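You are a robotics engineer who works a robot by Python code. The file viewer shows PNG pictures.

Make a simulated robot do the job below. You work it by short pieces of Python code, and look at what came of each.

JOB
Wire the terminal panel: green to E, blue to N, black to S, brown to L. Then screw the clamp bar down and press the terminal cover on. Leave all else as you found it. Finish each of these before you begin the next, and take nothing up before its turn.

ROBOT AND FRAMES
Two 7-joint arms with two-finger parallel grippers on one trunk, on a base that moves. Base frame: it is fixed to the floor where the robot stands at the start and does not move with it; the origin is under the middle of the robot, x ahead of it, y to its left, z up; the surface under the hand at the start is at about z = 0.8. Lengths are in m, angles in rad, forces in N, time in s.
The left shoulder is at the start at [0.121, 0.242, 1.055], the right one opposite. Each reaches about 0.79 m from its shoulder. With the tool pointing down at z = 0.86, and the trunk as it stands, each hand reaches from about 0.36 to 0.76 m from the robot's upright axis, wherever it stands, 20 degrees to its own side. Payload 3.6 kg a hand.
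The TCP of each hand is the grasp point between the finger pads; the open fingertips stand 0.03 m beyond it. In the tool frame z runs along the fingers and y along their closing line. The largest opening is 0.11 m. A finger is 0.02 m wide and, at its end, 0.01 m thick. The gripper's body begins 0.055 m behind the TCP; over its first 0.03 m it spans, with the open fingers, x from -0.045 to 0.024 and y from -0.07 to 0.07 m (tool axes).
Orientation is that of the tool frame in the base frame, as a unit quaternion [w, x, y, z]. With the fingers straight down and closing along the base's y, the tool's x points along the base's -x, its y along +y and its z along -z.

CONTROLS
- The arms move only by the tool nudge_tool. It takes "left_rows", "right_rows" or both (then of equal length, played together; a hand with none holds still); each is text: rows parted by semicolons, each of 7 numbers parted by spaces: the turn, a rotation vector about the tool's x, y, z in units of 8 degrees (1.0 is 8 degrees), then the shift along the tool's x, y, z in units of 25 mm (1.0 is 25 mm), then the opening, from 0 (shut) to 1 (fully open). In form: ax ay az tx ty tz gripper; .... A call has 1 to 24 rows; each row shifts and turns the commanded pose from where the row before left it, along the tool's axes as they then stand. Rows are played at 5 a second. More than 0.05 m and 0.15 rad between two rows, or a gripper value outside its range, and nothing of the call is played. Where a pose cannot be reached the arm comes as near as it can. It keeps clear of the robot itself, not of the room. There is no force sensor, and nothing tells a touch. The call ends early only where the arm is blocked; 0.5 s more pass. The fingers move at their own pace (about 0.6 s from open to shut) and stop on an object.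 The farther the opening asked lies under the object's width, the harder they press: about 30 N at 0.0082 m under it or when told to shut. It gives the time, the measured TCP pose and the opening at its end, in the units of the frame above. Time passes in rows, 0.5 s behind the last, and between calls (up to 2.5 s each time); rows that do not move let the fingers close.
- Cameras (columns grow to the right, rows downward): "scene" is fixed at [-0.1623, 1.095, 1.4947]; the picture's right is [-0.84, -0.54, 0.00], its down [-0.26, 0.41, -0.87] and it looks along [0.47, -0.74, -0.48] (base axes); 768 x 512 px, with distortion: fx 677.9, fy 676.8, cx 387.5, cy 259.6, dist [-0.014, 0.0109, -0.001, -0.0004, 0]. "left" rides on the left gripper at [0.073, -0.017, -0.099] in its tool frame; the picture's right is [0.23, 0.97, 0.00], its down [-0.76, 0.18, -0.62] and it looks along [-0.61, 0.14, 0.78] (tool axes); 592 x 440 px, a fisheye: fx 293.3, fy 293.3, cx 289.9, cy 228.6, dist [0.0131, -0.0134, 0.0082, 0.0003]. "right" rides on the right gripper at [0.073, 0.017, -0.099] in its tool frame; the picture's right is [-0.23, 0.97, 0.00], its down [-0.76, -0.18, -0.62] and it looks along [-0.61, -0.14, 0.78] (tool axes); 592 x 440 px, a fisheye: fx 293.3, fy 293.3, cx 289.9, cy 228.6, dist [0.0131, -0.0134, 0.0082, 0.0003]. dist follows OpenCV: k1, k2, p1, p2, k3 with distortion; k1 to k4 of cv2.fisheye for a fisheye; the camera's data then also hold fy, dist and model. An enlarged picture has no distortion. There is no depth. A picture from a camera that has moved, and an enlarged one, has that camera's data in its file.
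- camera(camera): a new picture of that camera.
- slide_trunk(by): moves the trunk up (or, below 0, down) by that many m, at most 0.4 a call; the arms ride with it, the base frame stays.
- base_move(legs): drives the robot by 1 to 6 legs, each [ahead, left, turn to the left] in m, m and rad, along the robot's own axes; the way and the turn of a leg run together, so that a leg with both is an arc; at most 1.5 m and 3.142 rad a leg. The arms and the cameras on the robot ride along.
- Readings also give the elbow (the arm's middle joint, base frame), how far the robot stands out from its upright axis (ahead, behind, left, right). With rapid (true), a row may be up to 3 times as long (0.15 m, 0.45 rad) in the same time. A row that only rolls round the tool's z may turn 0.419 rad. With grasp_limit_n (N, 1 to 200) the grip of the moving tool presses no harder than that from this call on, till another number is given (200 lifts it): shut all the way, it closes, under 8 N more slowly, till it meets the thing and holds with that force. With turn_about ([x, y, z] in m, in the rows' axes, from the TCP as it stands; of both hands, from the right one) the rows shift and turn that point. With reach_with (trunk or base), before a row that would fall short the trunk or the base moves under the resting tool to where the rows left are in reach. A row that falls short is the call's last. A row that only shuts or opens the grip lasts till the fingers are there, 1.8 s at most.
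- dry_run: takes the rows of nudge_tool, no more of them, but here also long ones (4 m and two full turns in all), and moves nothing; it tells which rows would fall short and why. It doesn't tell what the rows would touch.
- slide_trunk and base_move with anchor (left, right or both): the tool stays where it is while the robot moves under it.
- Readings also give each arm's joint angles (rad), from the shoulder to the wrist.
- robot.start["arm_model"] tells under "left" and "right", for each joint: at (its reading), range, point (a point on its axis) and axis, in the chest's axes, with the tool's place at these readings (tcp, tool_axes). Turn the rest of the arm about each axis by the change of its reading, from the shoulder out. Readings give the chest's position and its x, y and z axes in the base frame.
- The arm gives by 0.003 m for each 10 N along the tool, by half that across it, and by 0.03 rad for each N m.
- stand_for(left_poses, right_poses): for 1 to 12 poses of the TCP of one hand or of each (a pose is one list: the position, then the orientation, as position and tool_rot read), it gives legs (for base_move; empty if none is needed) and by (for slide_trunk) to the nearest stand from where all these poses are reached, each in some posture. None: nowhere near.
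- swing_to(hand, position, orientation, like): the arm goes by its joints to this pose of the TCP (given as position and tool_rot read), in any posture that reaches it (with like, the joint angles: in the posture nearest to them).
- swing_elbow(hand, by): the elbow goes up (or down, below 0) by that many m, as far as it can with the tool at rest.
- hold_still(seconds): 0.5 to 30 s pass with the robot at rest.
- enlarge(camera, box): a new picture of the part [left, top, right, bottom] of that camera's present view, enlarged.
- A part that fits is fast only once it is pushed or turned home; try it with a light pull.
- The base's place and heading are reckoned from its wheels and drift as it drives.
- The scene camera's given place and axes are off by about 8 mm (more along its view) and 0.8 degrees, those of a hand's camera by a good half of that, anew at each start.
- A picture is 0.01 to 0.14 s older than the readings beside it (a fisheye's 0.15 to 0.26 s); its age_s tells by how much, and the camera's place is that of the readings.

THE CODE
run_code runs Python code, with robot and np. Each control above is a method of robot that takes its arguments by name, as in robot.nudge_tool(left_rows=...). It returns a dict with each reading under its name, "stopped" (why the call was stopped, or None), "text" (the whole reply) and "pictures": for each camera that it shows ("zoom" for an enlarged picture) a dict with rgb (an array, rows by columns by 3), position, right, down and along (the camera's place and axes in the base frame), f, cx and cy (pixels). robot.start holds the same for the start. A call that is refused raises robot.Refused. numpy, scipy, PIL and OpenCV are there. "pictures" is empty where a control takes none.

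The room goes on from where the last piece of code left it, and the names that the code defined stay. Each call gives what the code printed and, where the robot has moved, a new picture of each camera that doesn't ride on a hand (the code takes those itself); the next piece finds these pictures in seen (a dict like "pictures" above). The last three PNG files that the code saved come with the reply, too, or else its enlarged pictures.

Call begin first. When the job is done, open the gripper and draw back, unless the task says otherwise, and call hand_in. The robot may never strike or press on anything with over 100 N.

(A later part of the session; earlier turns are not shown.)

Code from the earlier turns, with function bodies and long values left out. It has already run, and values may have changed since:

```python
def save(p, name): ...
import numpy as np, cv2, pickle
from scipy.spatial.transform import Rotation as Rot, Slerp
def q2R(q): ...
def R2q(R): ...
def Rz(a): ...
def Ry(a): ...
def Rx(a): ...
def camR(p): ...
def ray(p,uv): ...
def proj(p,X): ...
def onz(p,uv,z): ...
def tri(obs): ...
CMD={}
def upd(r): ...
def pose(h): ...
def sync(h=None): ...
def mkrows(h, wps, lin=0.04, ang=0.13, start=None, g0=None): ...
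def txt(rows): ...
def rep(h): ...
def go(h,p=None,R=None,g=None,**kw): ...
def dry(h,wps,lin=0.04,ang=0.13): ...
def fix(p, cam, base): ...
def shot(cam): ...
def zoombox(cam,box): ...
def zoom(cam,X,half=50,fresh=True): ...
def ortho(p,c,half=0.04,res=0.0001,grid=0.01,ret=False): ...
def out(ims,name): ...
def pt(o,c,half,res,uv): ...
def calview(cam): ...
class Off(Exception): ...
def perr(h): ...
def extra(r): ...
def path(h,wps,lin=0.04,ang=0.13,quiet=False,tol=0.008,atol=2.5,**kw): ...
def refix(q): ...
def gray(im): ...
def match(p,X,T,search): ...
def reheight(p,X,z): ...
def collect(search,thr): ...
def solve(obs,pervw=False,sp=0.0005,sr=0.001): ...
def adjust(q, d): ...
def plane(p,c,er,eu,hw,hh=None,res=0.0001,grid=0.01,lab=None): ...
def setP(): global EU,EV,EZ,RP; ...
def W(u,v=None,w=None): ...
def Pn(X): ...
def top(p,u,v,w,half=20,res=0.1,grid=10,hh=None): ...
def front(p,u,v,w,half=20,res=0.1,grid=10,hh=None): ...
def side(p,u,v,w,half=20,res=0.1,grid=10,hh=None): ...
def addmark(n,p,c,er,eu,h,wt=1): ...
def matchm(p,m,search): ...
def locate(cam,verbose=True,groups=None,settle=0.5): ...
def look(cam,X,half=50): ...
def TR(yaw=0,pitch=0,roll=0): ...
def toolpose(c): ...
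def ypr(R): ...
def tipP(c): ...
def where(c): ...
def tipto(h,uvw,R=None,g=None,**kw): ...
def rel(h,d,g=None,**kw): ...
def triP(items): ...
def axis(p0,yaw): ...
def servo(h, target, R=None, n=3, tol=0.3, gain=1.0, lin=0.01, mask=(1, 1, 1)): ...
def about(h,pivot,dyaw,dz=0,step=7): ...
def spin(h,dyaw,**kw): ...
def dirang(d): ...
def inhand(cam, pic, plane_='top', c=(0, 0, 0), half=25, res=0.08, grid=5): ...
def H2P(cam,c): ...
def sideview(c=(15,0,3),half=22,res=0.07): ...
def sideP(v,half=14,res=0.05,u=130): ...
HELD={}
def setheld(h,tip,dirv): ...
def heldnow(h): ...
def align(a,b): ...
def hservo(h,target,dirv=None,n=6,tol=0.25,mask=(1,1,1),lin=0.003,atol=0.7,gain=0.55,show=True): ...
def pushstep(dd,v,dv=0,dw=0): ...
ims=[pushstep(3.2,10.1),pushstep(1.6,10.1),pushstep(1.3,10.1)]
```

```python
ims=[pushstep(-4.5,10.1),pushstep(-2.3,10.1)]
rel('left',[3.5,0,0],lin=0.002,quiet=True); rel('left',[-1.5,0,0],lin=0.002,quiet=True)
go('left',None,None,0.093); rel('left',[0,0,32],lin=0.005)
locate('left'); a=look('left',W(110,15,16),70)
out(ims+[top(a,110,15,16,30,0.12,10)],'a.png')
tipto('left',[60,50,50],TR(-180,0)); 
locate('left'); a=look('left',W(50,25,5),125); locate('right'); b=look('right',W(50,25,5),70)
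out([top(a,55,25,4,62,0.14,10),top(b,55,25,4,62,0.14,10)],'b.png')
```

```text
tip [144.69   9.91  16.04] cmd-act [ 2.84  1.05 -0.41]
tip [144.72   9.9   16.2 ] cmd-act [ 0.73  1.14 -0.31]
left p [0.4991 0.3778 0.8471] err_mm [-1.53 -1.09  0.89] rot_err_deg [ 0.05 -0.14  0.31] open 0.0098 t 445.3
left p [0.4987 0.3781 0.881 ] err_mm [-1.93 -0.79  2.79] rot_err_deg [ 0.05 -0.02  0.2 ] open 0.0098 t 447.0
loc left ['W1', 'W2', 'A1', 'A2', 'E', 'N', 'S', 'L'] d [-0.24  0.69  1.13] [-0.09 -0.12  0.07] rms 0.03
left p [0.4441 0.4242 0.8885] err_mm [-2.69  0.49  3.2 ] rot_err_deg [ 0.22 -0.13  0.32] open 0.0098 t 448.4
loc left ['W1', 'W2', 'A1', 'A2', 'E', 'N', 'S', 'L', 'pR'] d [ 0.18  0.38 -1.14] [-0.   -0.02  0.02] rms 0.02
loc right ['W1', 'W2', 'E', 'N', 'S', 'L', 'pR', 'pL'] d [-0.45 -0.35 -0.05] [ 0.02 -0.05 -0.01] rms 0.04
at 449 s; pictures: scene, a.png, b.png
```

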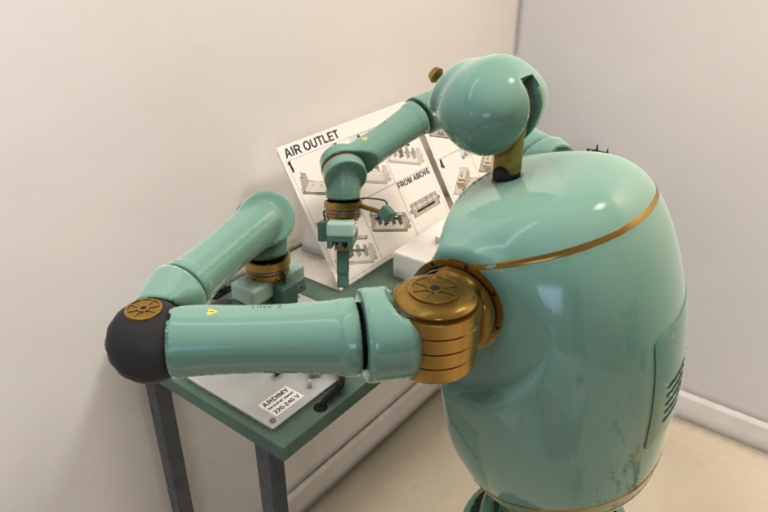

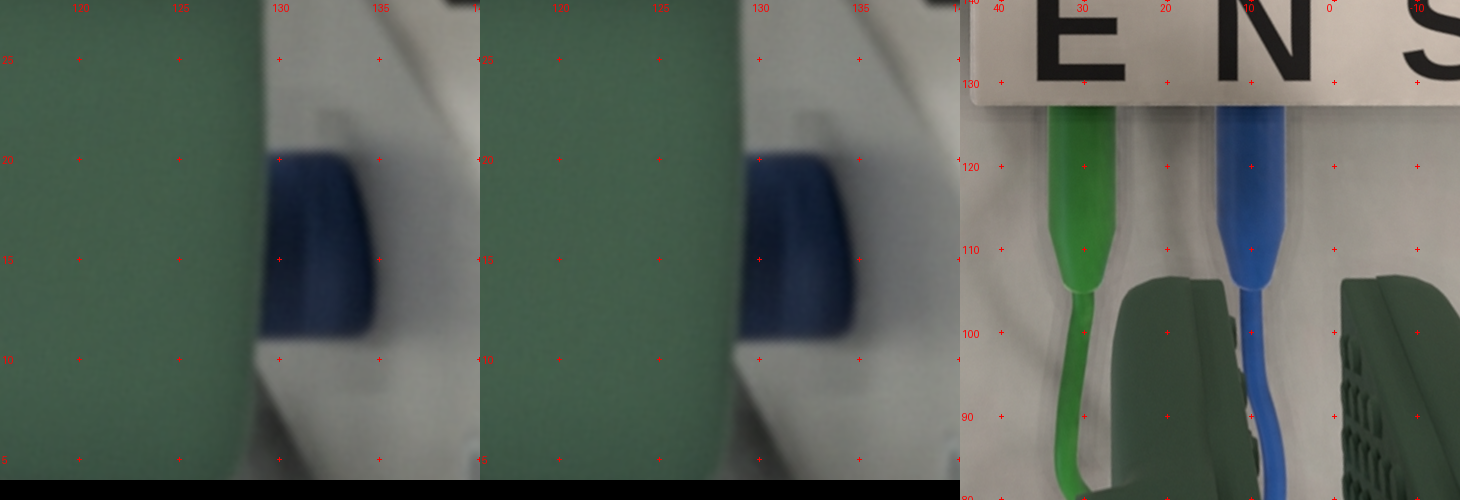

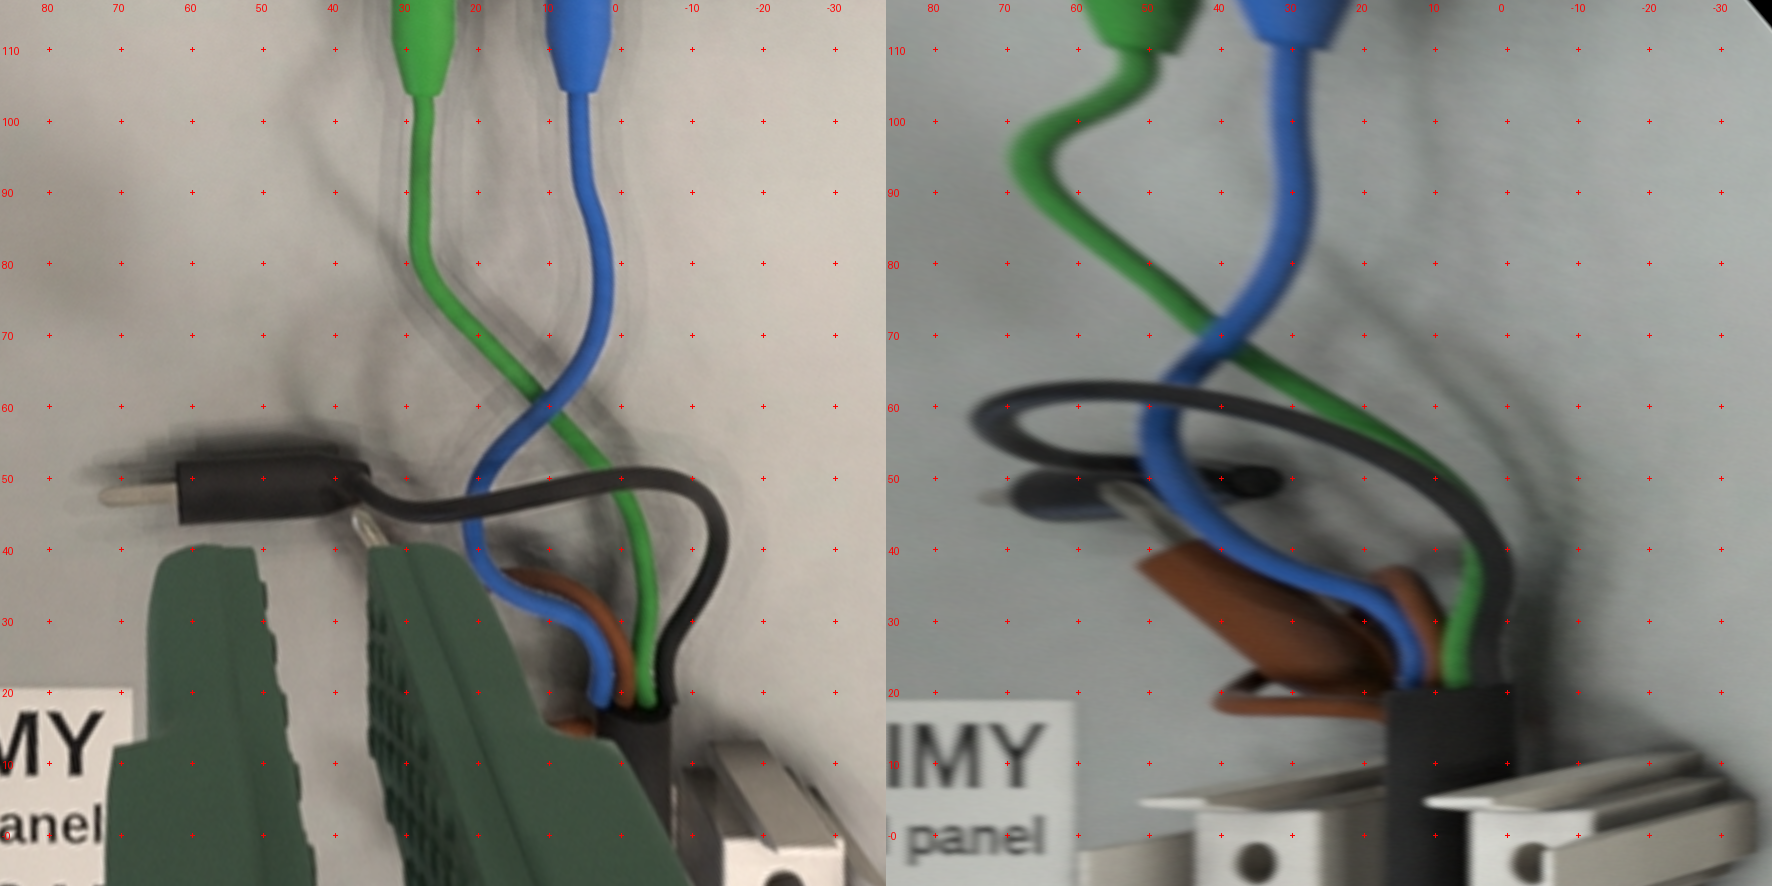

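```python
tipto('left',[49,52,42],TR(-87,0),0.13)
locate('left'); where('left'); a=look('left',W(48,48,5),65)
locate('right'); b=look('right',W(48,48,5),50)
out([top(a,48,50,4,30,0.08,5),top(b,48,50,4,30,0.08,5)],'a.png'); print(Pn(a['position']),Pn(b['position']))
```

```text
left p [0.4329 0.4255 0.8794] err_mm [-3.17 -1.35  2.1 ] rot_err_deg [-0.08  0.08  0.13] open 0.014 t 452.4
loc left ['W1', 'A1', 'A2', 'E', 'N', 'S', 'L', 'pR', 'pL'] d [-0.1  -1.36 -0.06] [-0.01 -0.01 -0.16] rms 0.08
left TCP [46.2  50.96 73.17] tip [46.15 50.91 43.17] ypr [-87.02  -0.09  -0.1 ] cmd [49. 52. 72.] open 0.014
loc right ['W1', 'W2', 'E', 'N', 'S', 'L', 'pR', 'pL'] d [-0.49 -0.35 -0.07] [ 0.01 -0.05 -0.01] rms 0.04
[ 24.8603 128.5427 171.9626] [  55.9255 -233.0872  156.7632]
at 453 s; pictures: scene, a.png
```

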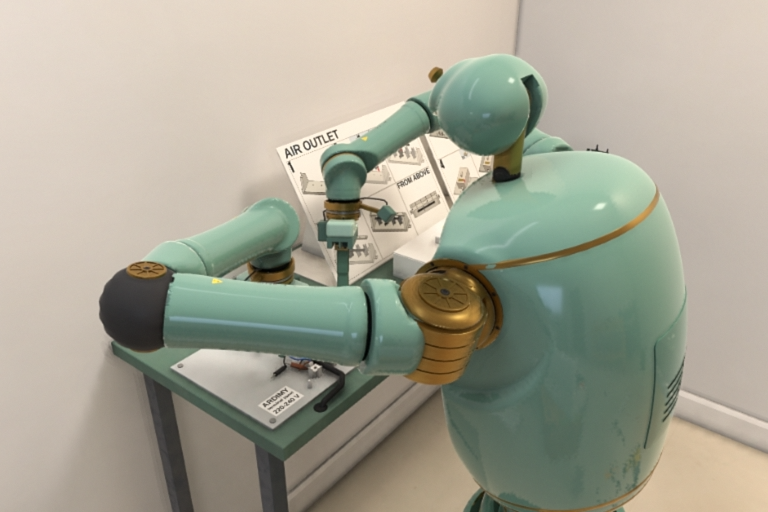

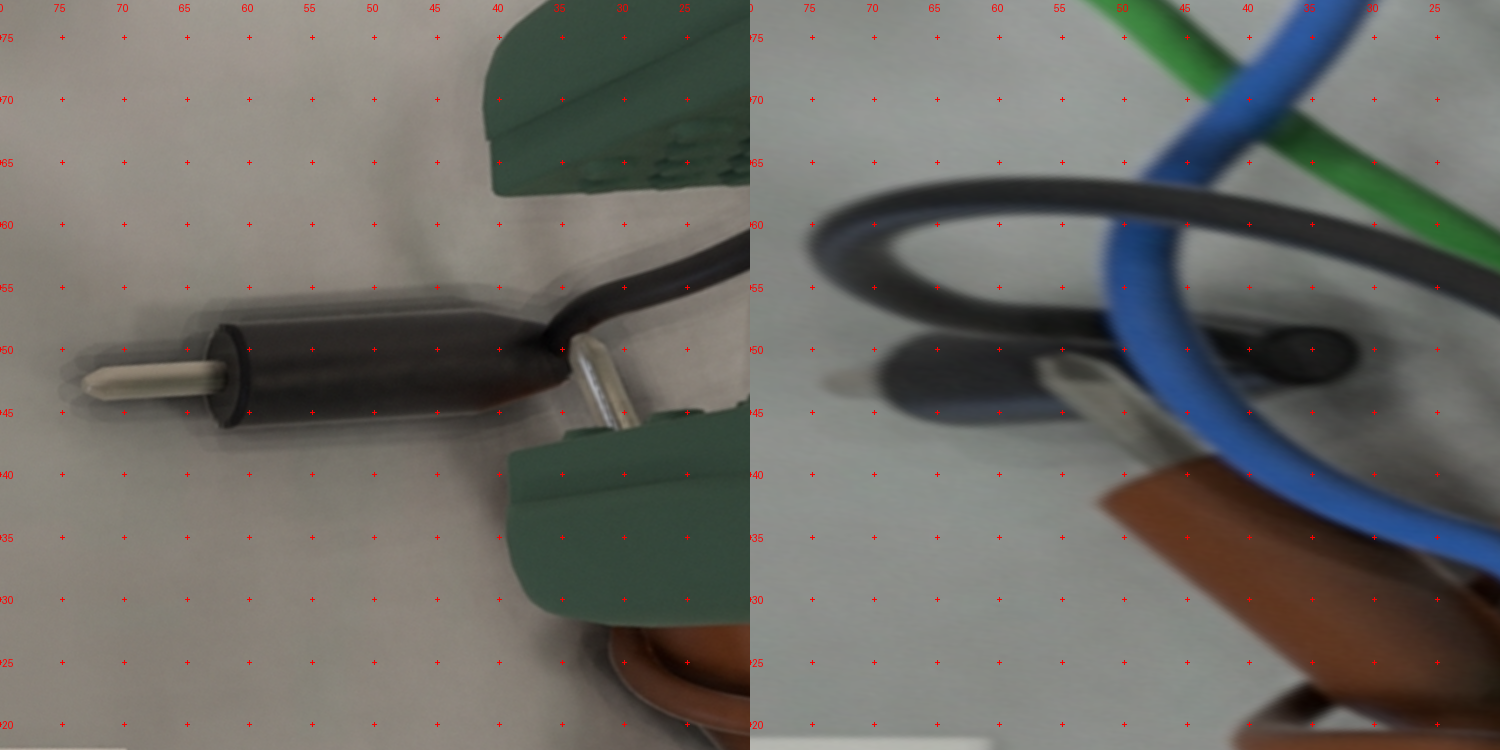

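```python
G=axis((47.8,62),93)
servo('left',G(-12,0,42),n=1)
rel('left',[0,0,-30],lin=0.005)
servo('left',G(-12.3,0,11),n=2,tol=0.5,gain=0.7)
a=look('left',W(48,55,5),65); i0=inhand('left',a,'top',(-5,0,4-tipP('left')[2]),28)
out(i0,'a.png')
```

```text
left TCP [48.96 50.04 72.41] tip [48.89 50.   42.42] ypr [-87.1   -0.09  -0.13] cmd [51.19 51.11 70.97] open 0.014
left p [0.4356 0.4241 0.848 ] err_mm [-2.54 -1.64  1.73] rot_err_deg [ 0.08  0.08 -0.03] open 0.014 t 456.5
left TCP [48.13 49.23 41.05] tip [48.08 49.22 11.05] ypr [-87.11  -0.02  -0.1 ] cmd [51.12 50.68 40.2 ] open 0.014
at 458 s; pictures: scene, a.png
```

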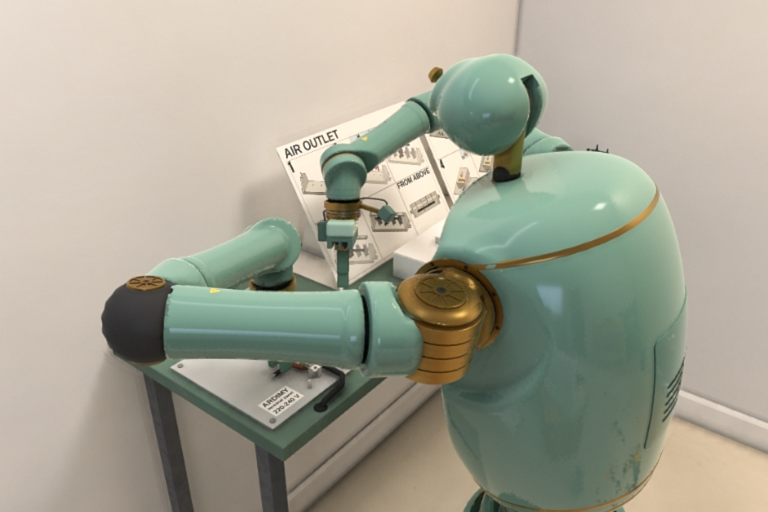

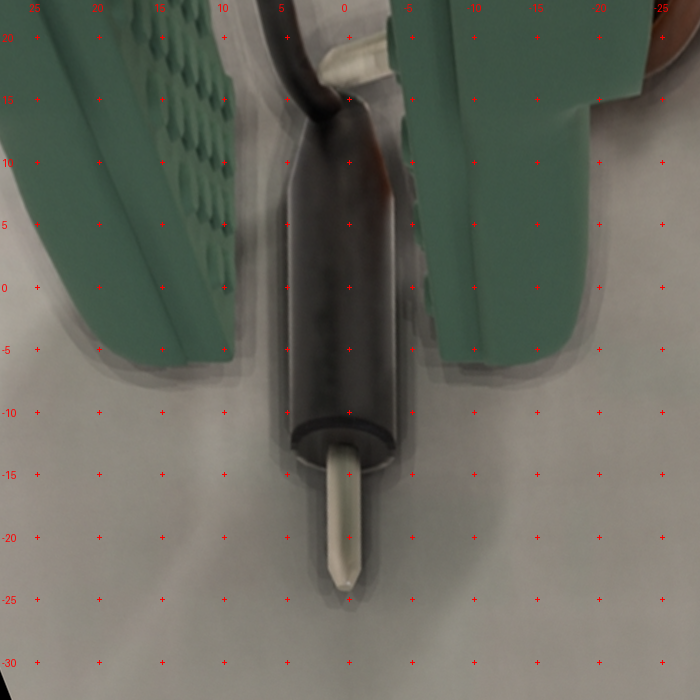

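```python
rel('left',[0,0,-10.2],lin=0.003)
locate('left'); where('left')
go('left',None,None,0.0)
rel('left',[6,6,2],lin=0.003)
tipto('left',[72,58,24],TR(-105,0),lin=0.005)
locate('left'); where('left')
a=look('left',W(H2P('left',(-5,0,4))),60); i1=inhand('left',a,'top',(-5,0,3.4),28)
locate('right'); b=look('right',W(55,25,15),70)
out([i1,top(b,55,25,15,62,0.16,10)],'a.png')
```

```text
left p [0.4355 0.4255 0.8367] err_mm [-2.54  0.18  1.4 ] rot_err_deg [0.08 0.08 0.05] open 0.014 t 459.2
loc left ['A1', 'A2', 'E', 'N', 'pR', 'pL'] d [ 0.05 -0.46  0.81] [ 0.  0. -0.] rms 0.01
left TCP [48.06 49.17 30.84] tip [47.99 49.17  0.84] ypr [-87.13   0.    -0.13] cmd [51.12 50.68 30.  ] open 0.014
left p [0.436  0.4255 0.8362] err_mm [-2.04  0.18  0.9 ] rot_err_deg [0.08 0.08 0.05] open 0.0072 t 460.3
left p [0.4418 0.43   0.8396] err_mm [-2.83 -0.65  2.3 ] rot_err_deg [ 0.08  0.08 -0.03] open 0.0072 t 461.3
left p [0.4573 0.4309 0.8607] err_mm [-2.27  0.5   1.4 ] rot_err_deg [0.09 0.06 0.11] open 0.0072 t 462.9
loc left ['A1', 'A2', 'E', 'N', 'S', 'L', 'pR', 'pL'] d [-0.62 -0.57  0.14] [-0.01  0.   -0.01] rms 0.02
left TCP [69.56 57.53 54.98] tip [69.5  57.6  24.98] ypr [-104.97    0.09   -0.14] cmd [72. 58. 54.] open 0.0072
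loc right ['W1', 'W2', 'E', 'N', 'S', 'L', 'pR', 'pL'] d [-0.48 -0.34 -0.04] [ 0.02 -0.05 -0.01] rms 0.04
at 464 s; pictures: scene, a.png
```

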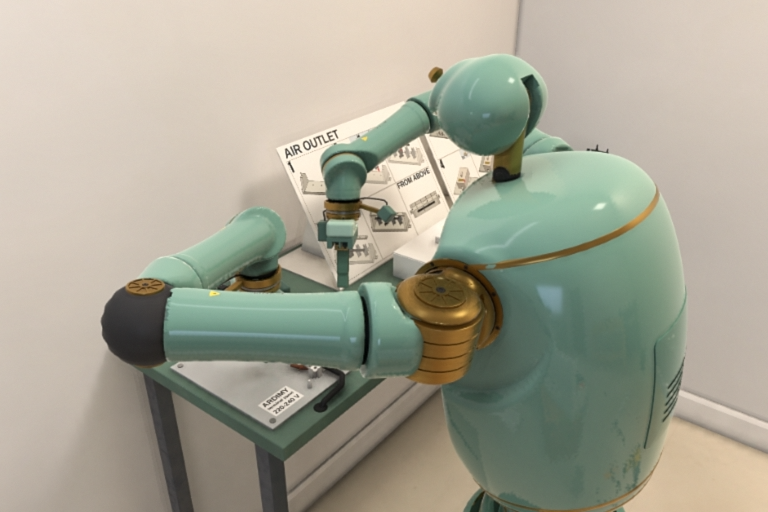

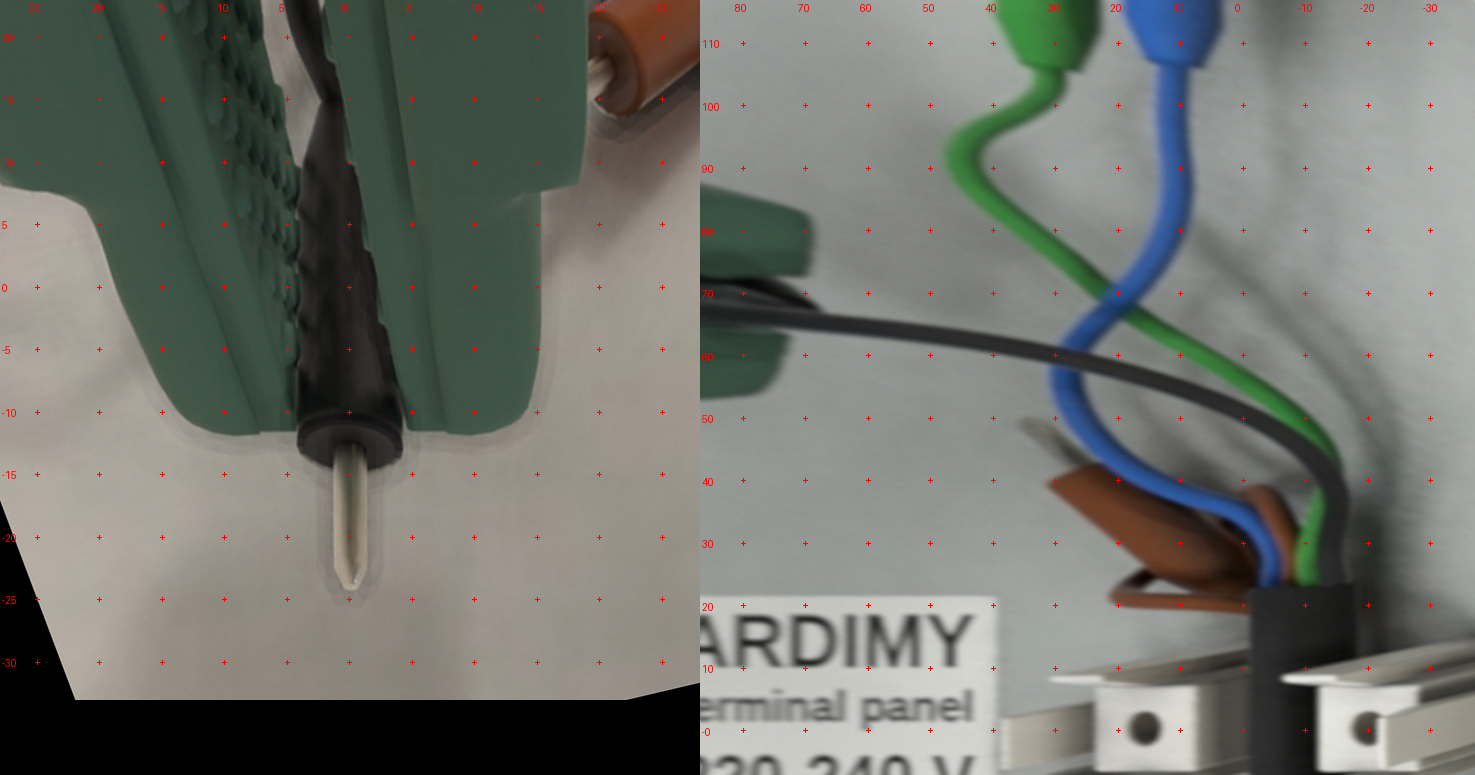

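```python
go('right',W(103,-198,64),TR(35,0,15))
tipto('left',[96,35,32],TR(-150,0),lin=0.005,ang=0.1)
tipto('left',[104,-9,30],TR(-180,0),lin=0.005,ang=0.1)
tipto('left',[104,-9,12.6],lin=0.004)
locate('left'); where('left'); locate('right')
a=look('left',W(H2P('left',(-20,0,4))),60); b=look('right',W(H2P('left',(-20,0,3))),50)
out([inhand('left',a,'top',(-20,0,3.3),24,0.07),side(b,118,tipP('left')[1],16,24,0.07,5)],'a.png')
b=look('right',W(65,5,15),70); out(top(b,65,5,15,62,0.16,10),'b.png')
```

```text
right p [0.4651 0.1693 0.8699] err_mm [ 1.68 -3.26  0.6 ] rot_err_deg [-0.   -0.16 -0.22] open 0.0001 t 464.7
left p [0.4796 0.4041 0.87  ] err_mm [-1.41 -0.9   2.7 ] rot_err_deg [ 0.34  0.07 -0.05] open 0.0072 t 466.7
left p [0.482  0.3598 0.8659] err_mm [-2.33 -0.6   0.6 ] rot_err_deg [-0.11  0.12  0.32] open 0.0072 t 469.0
left p [0.4825 0.3591 0.8491] err_mm [-1.83 -1.3   1.2 ] rot_err_deg [0.01 0.11 0.32] open 0.0072 t 470.3
loc left ['E', 'N', 'S', 'L'] d [-0.02  0.39 -1.34] [-0.   -0.01  0.03] rms 0.03
left TCP [100.88 -10.43  42.99] tip [100.76 -10.43  12.99] ypr [-179.72   -0.23   -0.  ] cmd [104.   -9.   42.6] open 0.0072
loc right ['W1', 'W2', 'N', 'S', 'L', 'pL'] d [-1.77  0.5   0.18] [ 0.01 -0.05  0.02] rms 0.02
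at 471 s; pictures: scene, a.png, b.png
```

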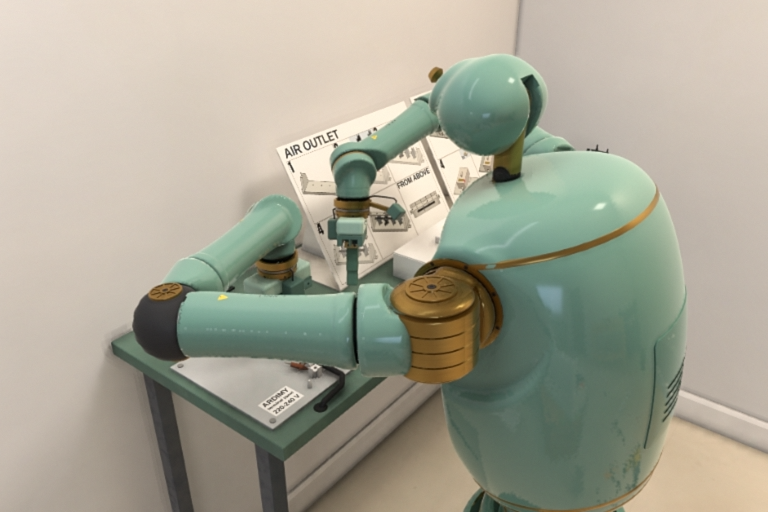

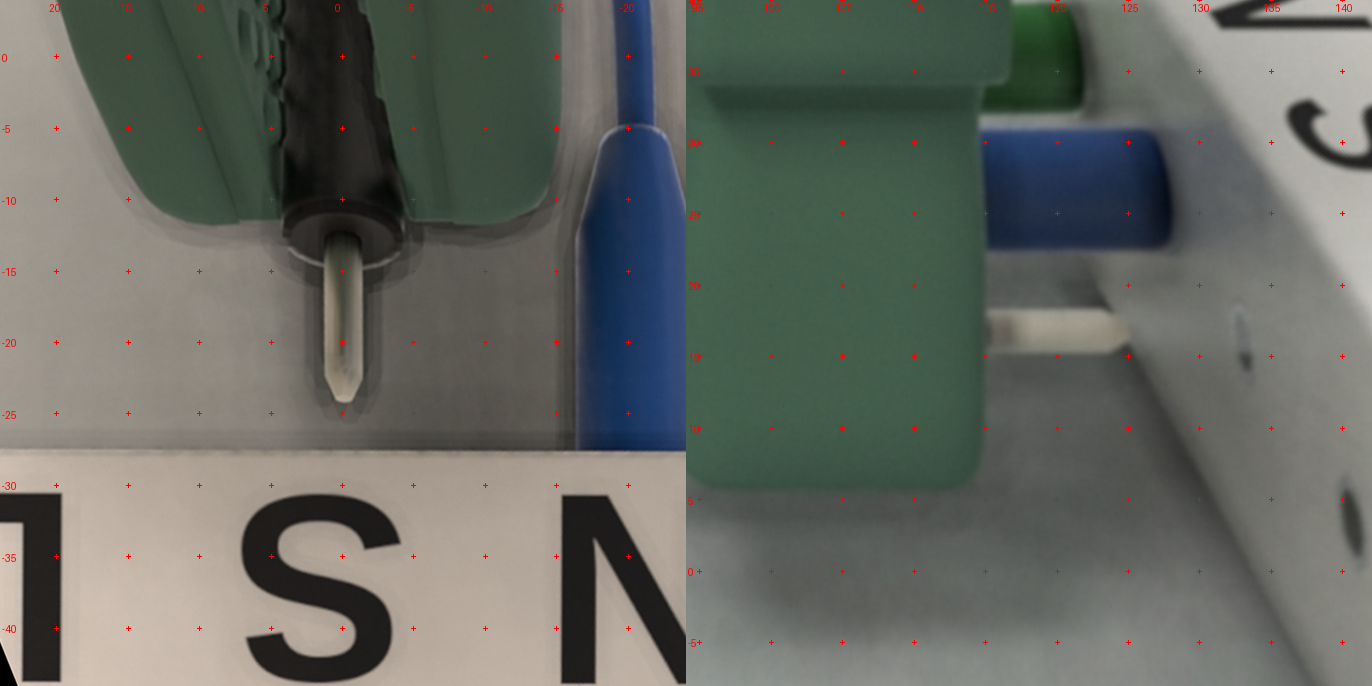

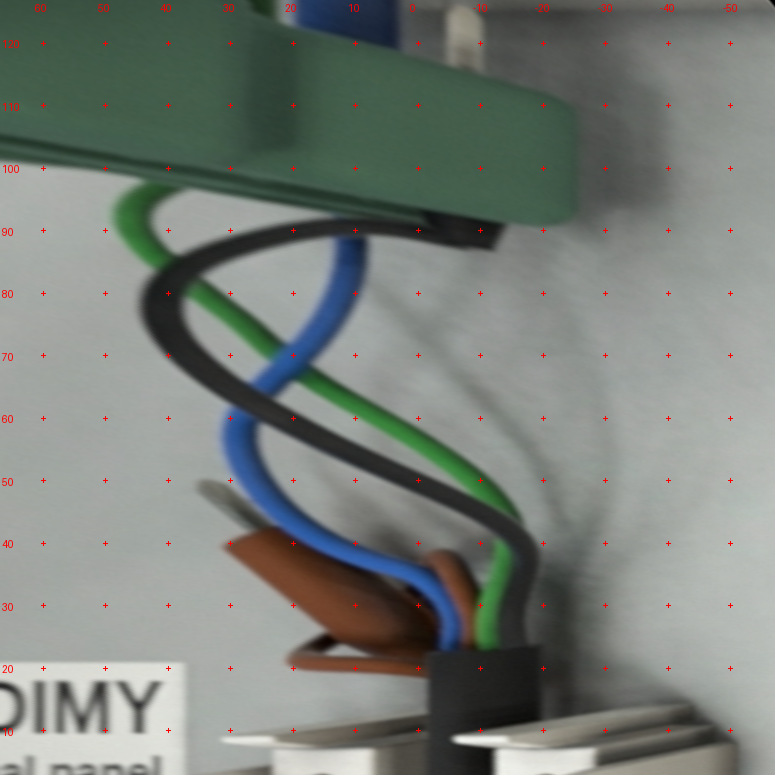

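```python
setheld('left',[125.1,-10.45,16.8],[1,0,0])
hservo('left',[131,-10.0,16.0],None,mask=(1,1,1),tol=0.45,n=5)
ims=[sideP(-10,12,0.05,128),pushstep(5,-10),pushstep(4,-10)]
out(ims,'a.png')
```

```text
[[5.84, 0.46, -0.94], [1.23, 0.34, -0.88], [-0.16, -0.35, -0.28]]
held [131.16  -9.65  16.28] dir [ 1.    -0.001 -0.001] cmd-act [ 2.98  1.02 -0.88]
tip [135.62  -9.99  16.1 ] cmd-act [ 3.56  1.38 -0.66]
tip [138.75 -10.09  16.11] cmd-act [ 4.35  1.51 -0.74]
at 477 s; pictures: scene, a.png
```

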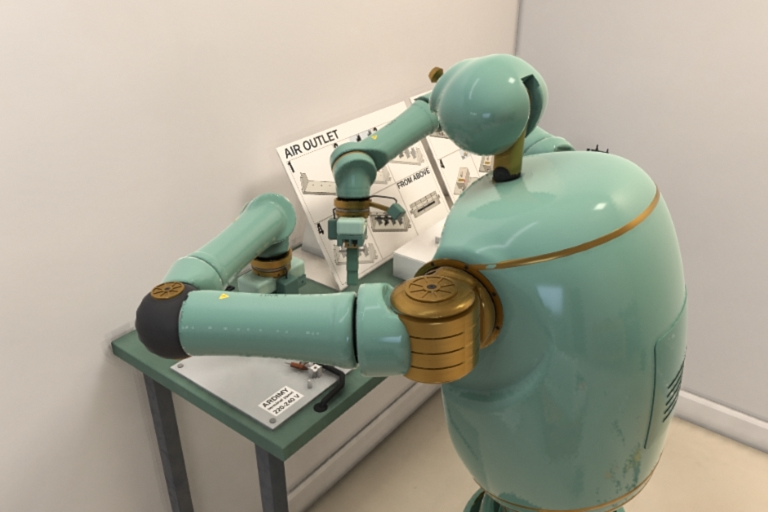

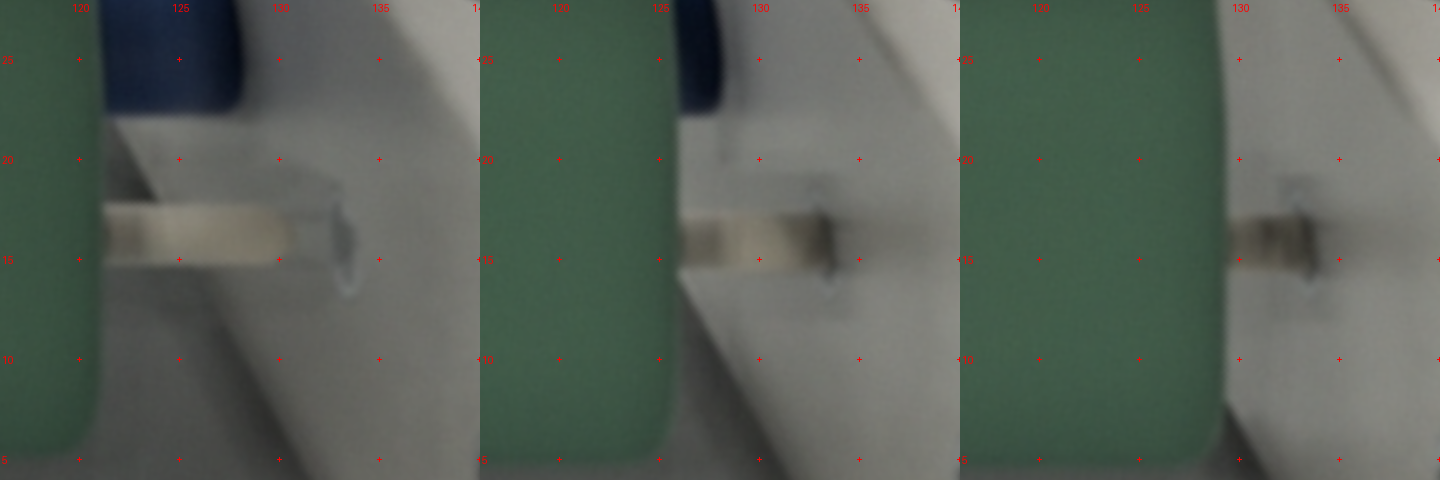

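```python
ims=[pushstep(4,-10),pushstep(2.5,-10),pushstep(1.5,-10)]
out(ims,'a.png')
```

```text
tip [142.02 -10.08  16.09] cmd-act [ 5.02  1.5  -0.78]
tip [144.43 -10.07  16.11] cmd-act [ 5.13  1.5  -0.78]
tip [144.89 -10.05  16.01] cmd-act [ 6.08  1.53 -0.77]
at 481 s; pictures: scene, a.png
```

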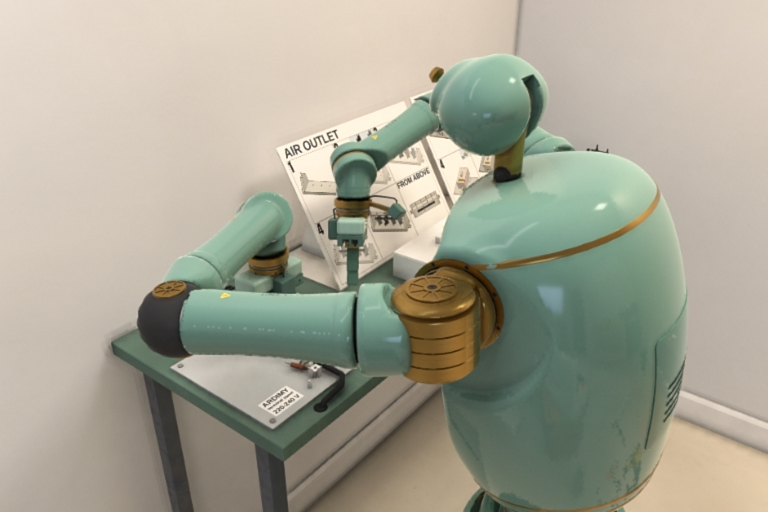

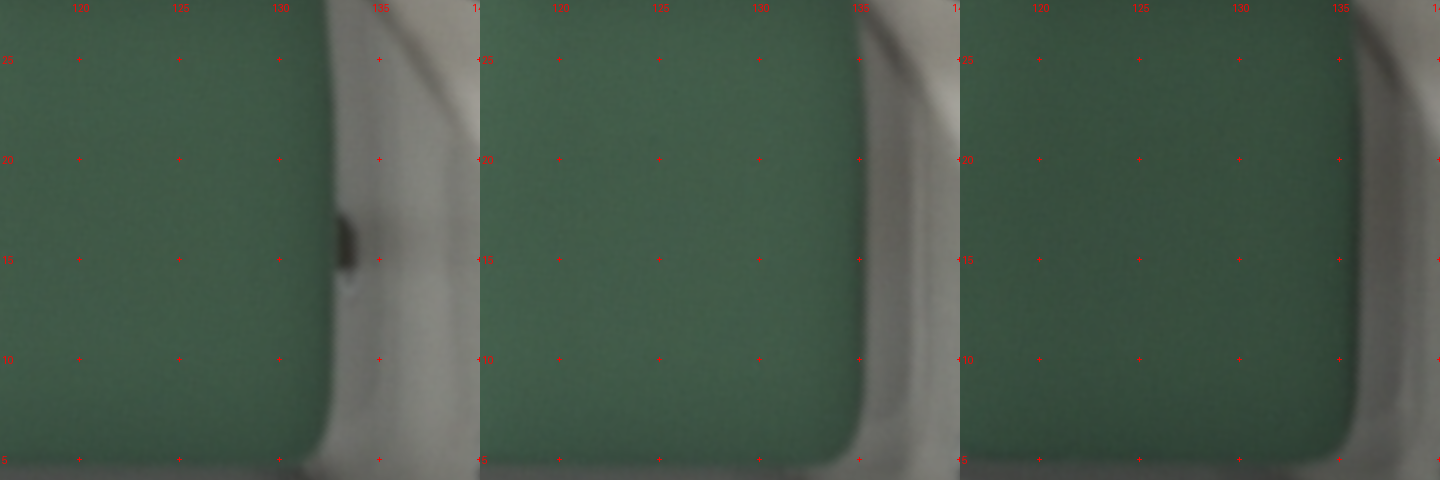

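```python
pushstep(1.3,-10); pushstep(-4,-10); pushstep(-2.3,-10)
rel('left',[3.7,0,0],lin=0.002,quiet=True); rel('left',[-1.5,0,0],lin=0.002,quiet=True)
go('left',None,None,0.093); rel('left',[0,0,38],lin=0.005)
locate('left'); a=look('left',W(110,5,16),70); locate('right'); b=look('right',W(120,0,16),50)
out([top(a,110,5,16,30,0.12,10),side(b,118,-10,20,24,0.1,5)],'a.png')
tipto('left',[40,35,60],TR(-150,0))
locate('left'); a=look('left',W(45,15,5),100); locate('right'); b=look('right',W(45,15,5),60)
out([top(a,45,15,4,50,0.12,10),top(b,45,15,4,50,0.12,10)],'b.png'); print(Pn(a['position']),Pn(b['position']))
```

```text
STOPPED None
left p [0.5008 0.3576 0.8494] err_mm [-7.68 -0.68  2.5 ] rot_err_deg [0.15 0.68 0.09] open 0.0072 t 481.8
Traceback (most recent call last):
  File "code56", line 3, in pushstep
    rel('left',[dd,dv,dw],lin=0.001,quiet=True); locate('left',verbose=False); t,d=heldnow('left')
    ~~~^^^^^^^^^^^^^^^^^^^^^^^^^^^^^^^^^^^^^^^^
  File "code21", line 21, in rel
    def rel(h,d,g=None,**kw): return go(h,CMD[h][0]+RP@np.array(d,float)*1e-3,None,g,**kw)
                                     ~~^^^^^^^^^^^^^^^^^^^^^^^^^^^^^^^^^^^^^^^^^^^^^^^^^^^
  File "code8", line 42, in go
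    def go(h,p=None,R=None,g=None,**kw): return path(h,[(p,R,g)],**kw)
                                                ~~~~^^^^^^^^^^^^^^^^^^
  File "code13", line 19, in path
    print('STOPPED',r['stopped']); rep(h); sync(h); raise Off(h)
                                                    ^^^^^^^^^^^^
Off: left
at 482 s; pictures: scene
```

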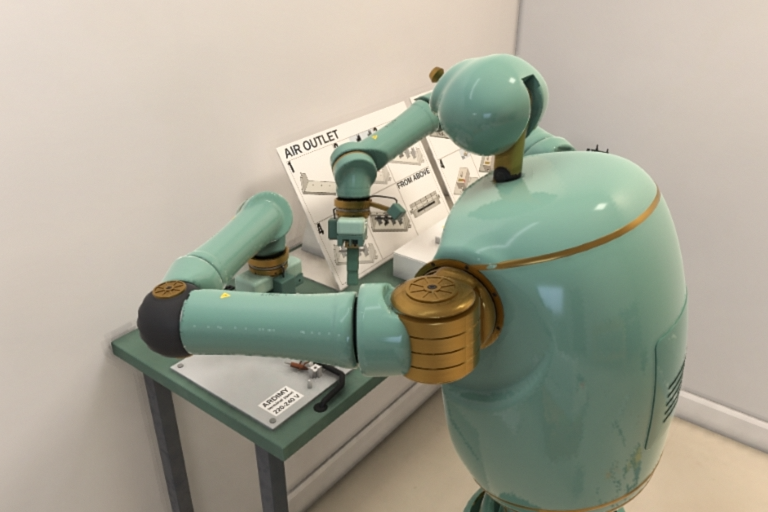

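```python
CMD['left']=(CMD['left'][0]+np.array([7.68,0.68,-2.5])*1e-3, TR(-180,0))
pushstep(-4,-10); pushstep(-2.3,-10)
rel('left',[3.7,0,0],lin=0.002,quiet=True); rel('left',[-1.7,0,0],lin=0.002,quiet=True)
go('left',None,None,0.093); rel('left',[0,0,38],lin=0.005)
locate('left'); a=look('left',W(110,5,16),70); locate('right'); b=look('right',W(120,0,16),50)
out([top(a,110,5,16,30,0.12,10),side(b,118,-10,20,24,0.1,5)],'a.png')
tipto('left',[40,35,60],TR(-150,0))
locate('left'); a=look('left',W(45,15,5),100); locate('right'); b=look('right',W(45,15,5),60)
out([top(a,45,15,4,50,0.12,10),top(b,45,15,4,50,0.12,10)],'b.png'); print(Pn(a['position']),Pn(b['position']))
```

```text
tip [144.9  -10.09  16.1 ] cmd-act [ 3.49  1.51 -0.75]
tip [144.9  -10.06  16.1 ] cmd-act [ 1.47  1.57 -0.49]
left p [0.5026 0.3582 0.8485] err_mm [-1.6  -0.53  1.6 ] rot_err_deg [0.12 0.11 0.21] open 0.0099 t 486.5
left p [0.5025 0.3593 0.8866] err_mm [-1.7   0.57  1.7 ] rot_err_deg [0.12 0.11 0.32] open 0.0099 t 488.4
loc left ['A1', 'A2', 'E', 'N', 'S', 'L'] d [ 0.94 -0.08  0.68] [ 0.  0. -0.] rms 0.02
loc right ['W1', 'W2', 'N', 'S', 'L', 'pL'] d [-0.76  0.54 -0.34] [-0.06  0.02 -0.06] rms 0.04
left p [0.423  0.411  0.8982] err_mm [-2.32  0.1   2.9 ] rot_err_deg [ 0.25 -0.06  0.06] open 0.0099 t 490.9
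loc left ['W1', 'W2', 'A1', 'A2', 'E', 'N', 'S', 'L'] d [-0.79  0.12 -0.71] [-0.05  0.04  0.01] rms 0.03
loc right ['W1', 'W2', 'N', 'S', 'L', 'pR', 'pL'] d [-0.79  0.56 -0.3 ] [-0.06  0.01 -0.07] rms 0.06
[ 95.736   87.6854 191.4088] [  48.2315 -251.5946  156.3786]
at 492 s; pictures: scene, a.png, b.png
```

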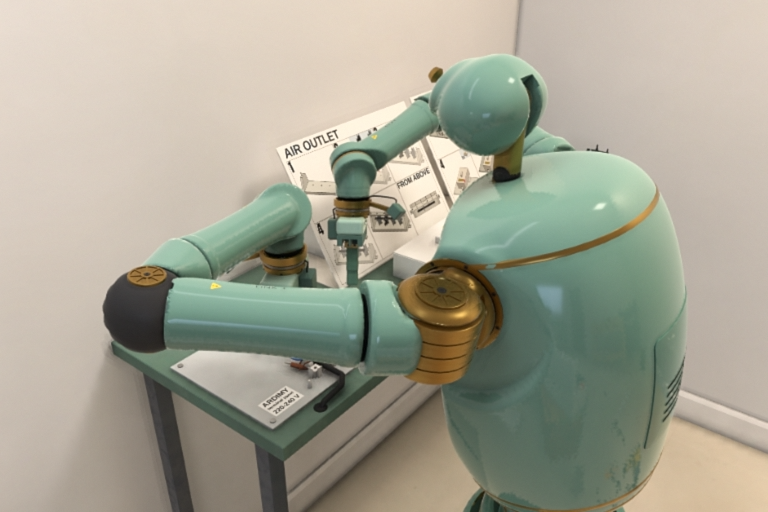

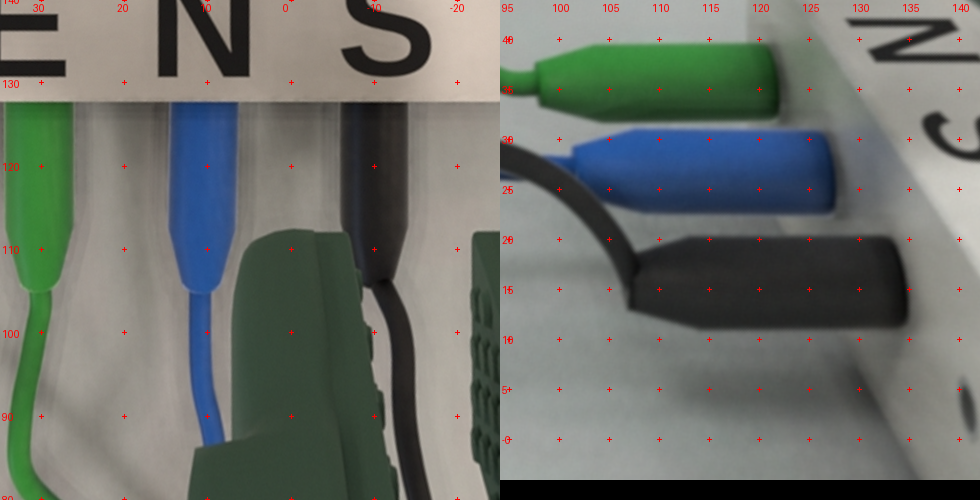

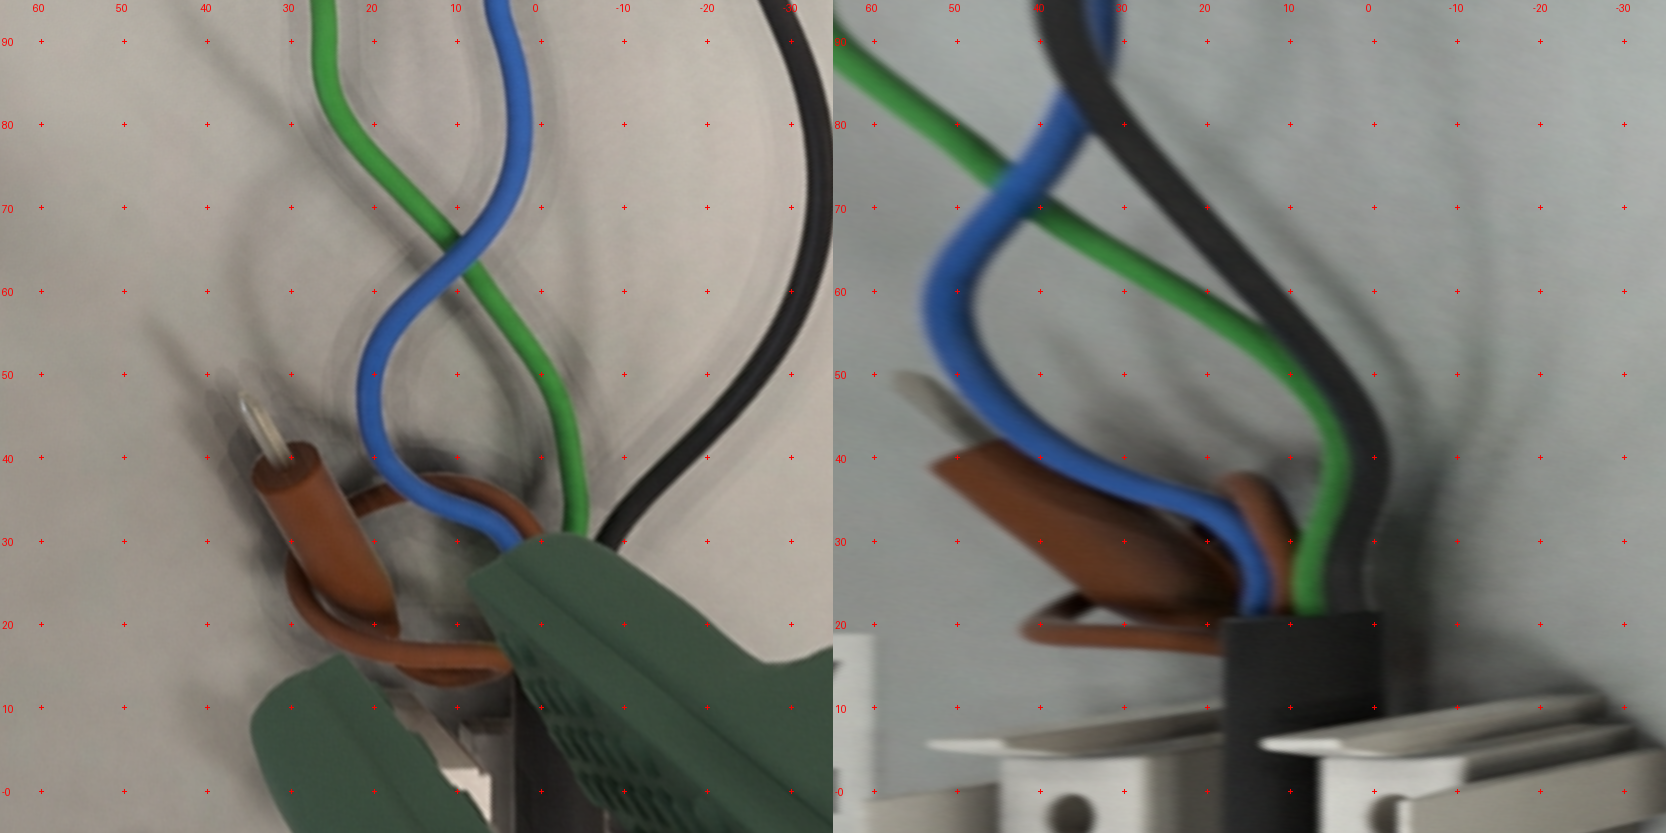

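```python
tip,e=triP([(a,(47.7,35.8,4)),(b,(50,57,4))]); fr,e2=triP([(a,(39,30.7,4)),(b,(40.5,48.5,4))]); print(tip,e,fr,e2,dirang(tip-fr))
locate('left',verbose=False); p_,R_=toolpose('left'); print('offset',Pn(CMD['left'][0])-Pn(p_)); CMD['left']=(p_,CMD['left'][1])
tipto('left',[52,42,50],TR(-60,0)); tipto('left',[52,42,45],TR(33,0),0.08)
locate('left'); where('left'); a=look('left',W(40,32,10),60); locate('right'); b=look('right',W(40,32,10),50)
out([top(a,40,32,12,28,0.08,5),top(b,40,32,12,28,0.08,5)],'a.png'); print(Pn(a['position']),Pn(b['position']))
```

```text
[49.97 38.35 13.19] [0.08 0.08] [41.12 33.07 11.77] [0.23 0.23] (np.float64(30.8207319177335), np.float64(-7.845500107868358))
offset [ 3.8193  1.2328 -2.4107]
left p [0.4397 0.4176 0.8866] err_mm [1.71 1.01 1.3 ] rot_err_deg [ 0.03 -0.16  0.13] open 0.0099 t 495.4
left p [0.4395 0.416  0.8811] err_mm [ 1.51 -0.59  0.8 ] rot_err_deg [0.45 0.11 0.34] open 0.0099 t 498.5
loc left ['A1', 'A2', 'E', 'N', 'S', 'L', 'pR', 'pL'] d [ 0.1  -1.17  0.36] [ 0.03  0.02 -0.03] rms 0.03
left TCP [53.37 42.75 73.91] tip [53.4  43.01 43.92] ypr [33.1  -0.32  0.39] cmd [52. 42. 75.] open 0.0099
loc right ['W1', 'W2', 'N', 'S', 'L', 'pR', 'pL'] d [-0.75  0.51 -0.27] [-0.08  0.01 -0.07] rms 0.06
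[ -2.8869 -15.5853 172.226 ] [  48.2035 -251.646   156.3378]
at 499 s; pictures: scene, a.png
```

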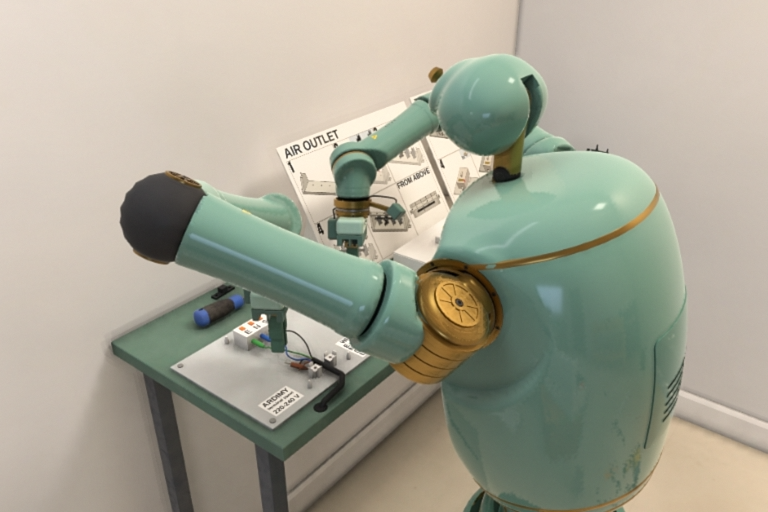

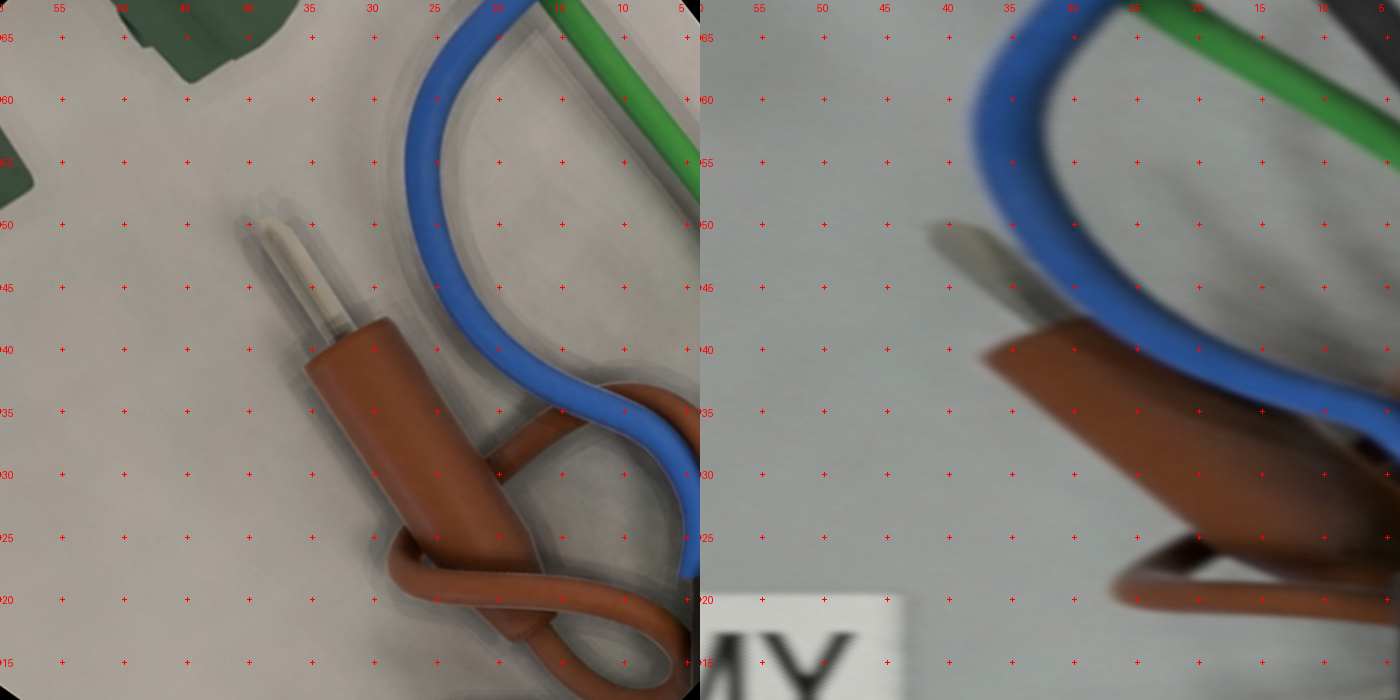

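```python
CMD['left']=((CMD['left'][0]+toolpose('left')[0])/2,CMD['left'][1])
G=axis((41,32.3),33.5)
tipto('left',G(24,1,30),TR(33.5,0),lin=0.01); tipto('left',G(24,1,8.5),lin=0.005)
servo('left',G(24,0.5,8.5),n=2,tol=0.5,gain=0.7)
rel('left',G(12,0,0)-G(24,0,0),lin=0.002); locate('left'); where('left')
a=look('left',W(40,32,10),65); i1=inhand('left',a,'top',(-10,0,4),28)
out(i1,'a.png')
```

```text
left p [0.4477 0.42   0.8648] err_mm [ 0.83 -0.06 -0.5 ] rot_err_deg [0.11 0.03 0.21] open 0.0099 t 500.2
left p [0.4467 0.4203 0.8449] err_mm [-0.17  0.24  1.1 ] rot_err_deg [ 0.25 -0.06 -0.02] open 0.0099 t 501.7
left TCP [60.84 45.37 38.77] tip [60.88 45.49  8.77] ypr [33.39 -0.19  0.15] cmd [60.88 45.47 38.69] open 0.0099
left p [0.4371 0.4129 0.8452] err_mm [ 0.55 -0.67  1.21] rot_err_deg [ 0.11  0.03 -0.04] open 0.01 t 505.4
loc left ['A1', 'A2', 'S', 'L', 'pR', 'pL'] d [ 0.24 -0.87  0.34] [ 0.01  0.02 -0.06] rms 0.01
left TCP [51.55 38.65 38.08] tip [51.58 38.72  8.08] ypr [33.42 -0.12  0.07] cmd [50.88 38.84 38.69] open 0.01
at 506 s; pictures: scene, a.png
```

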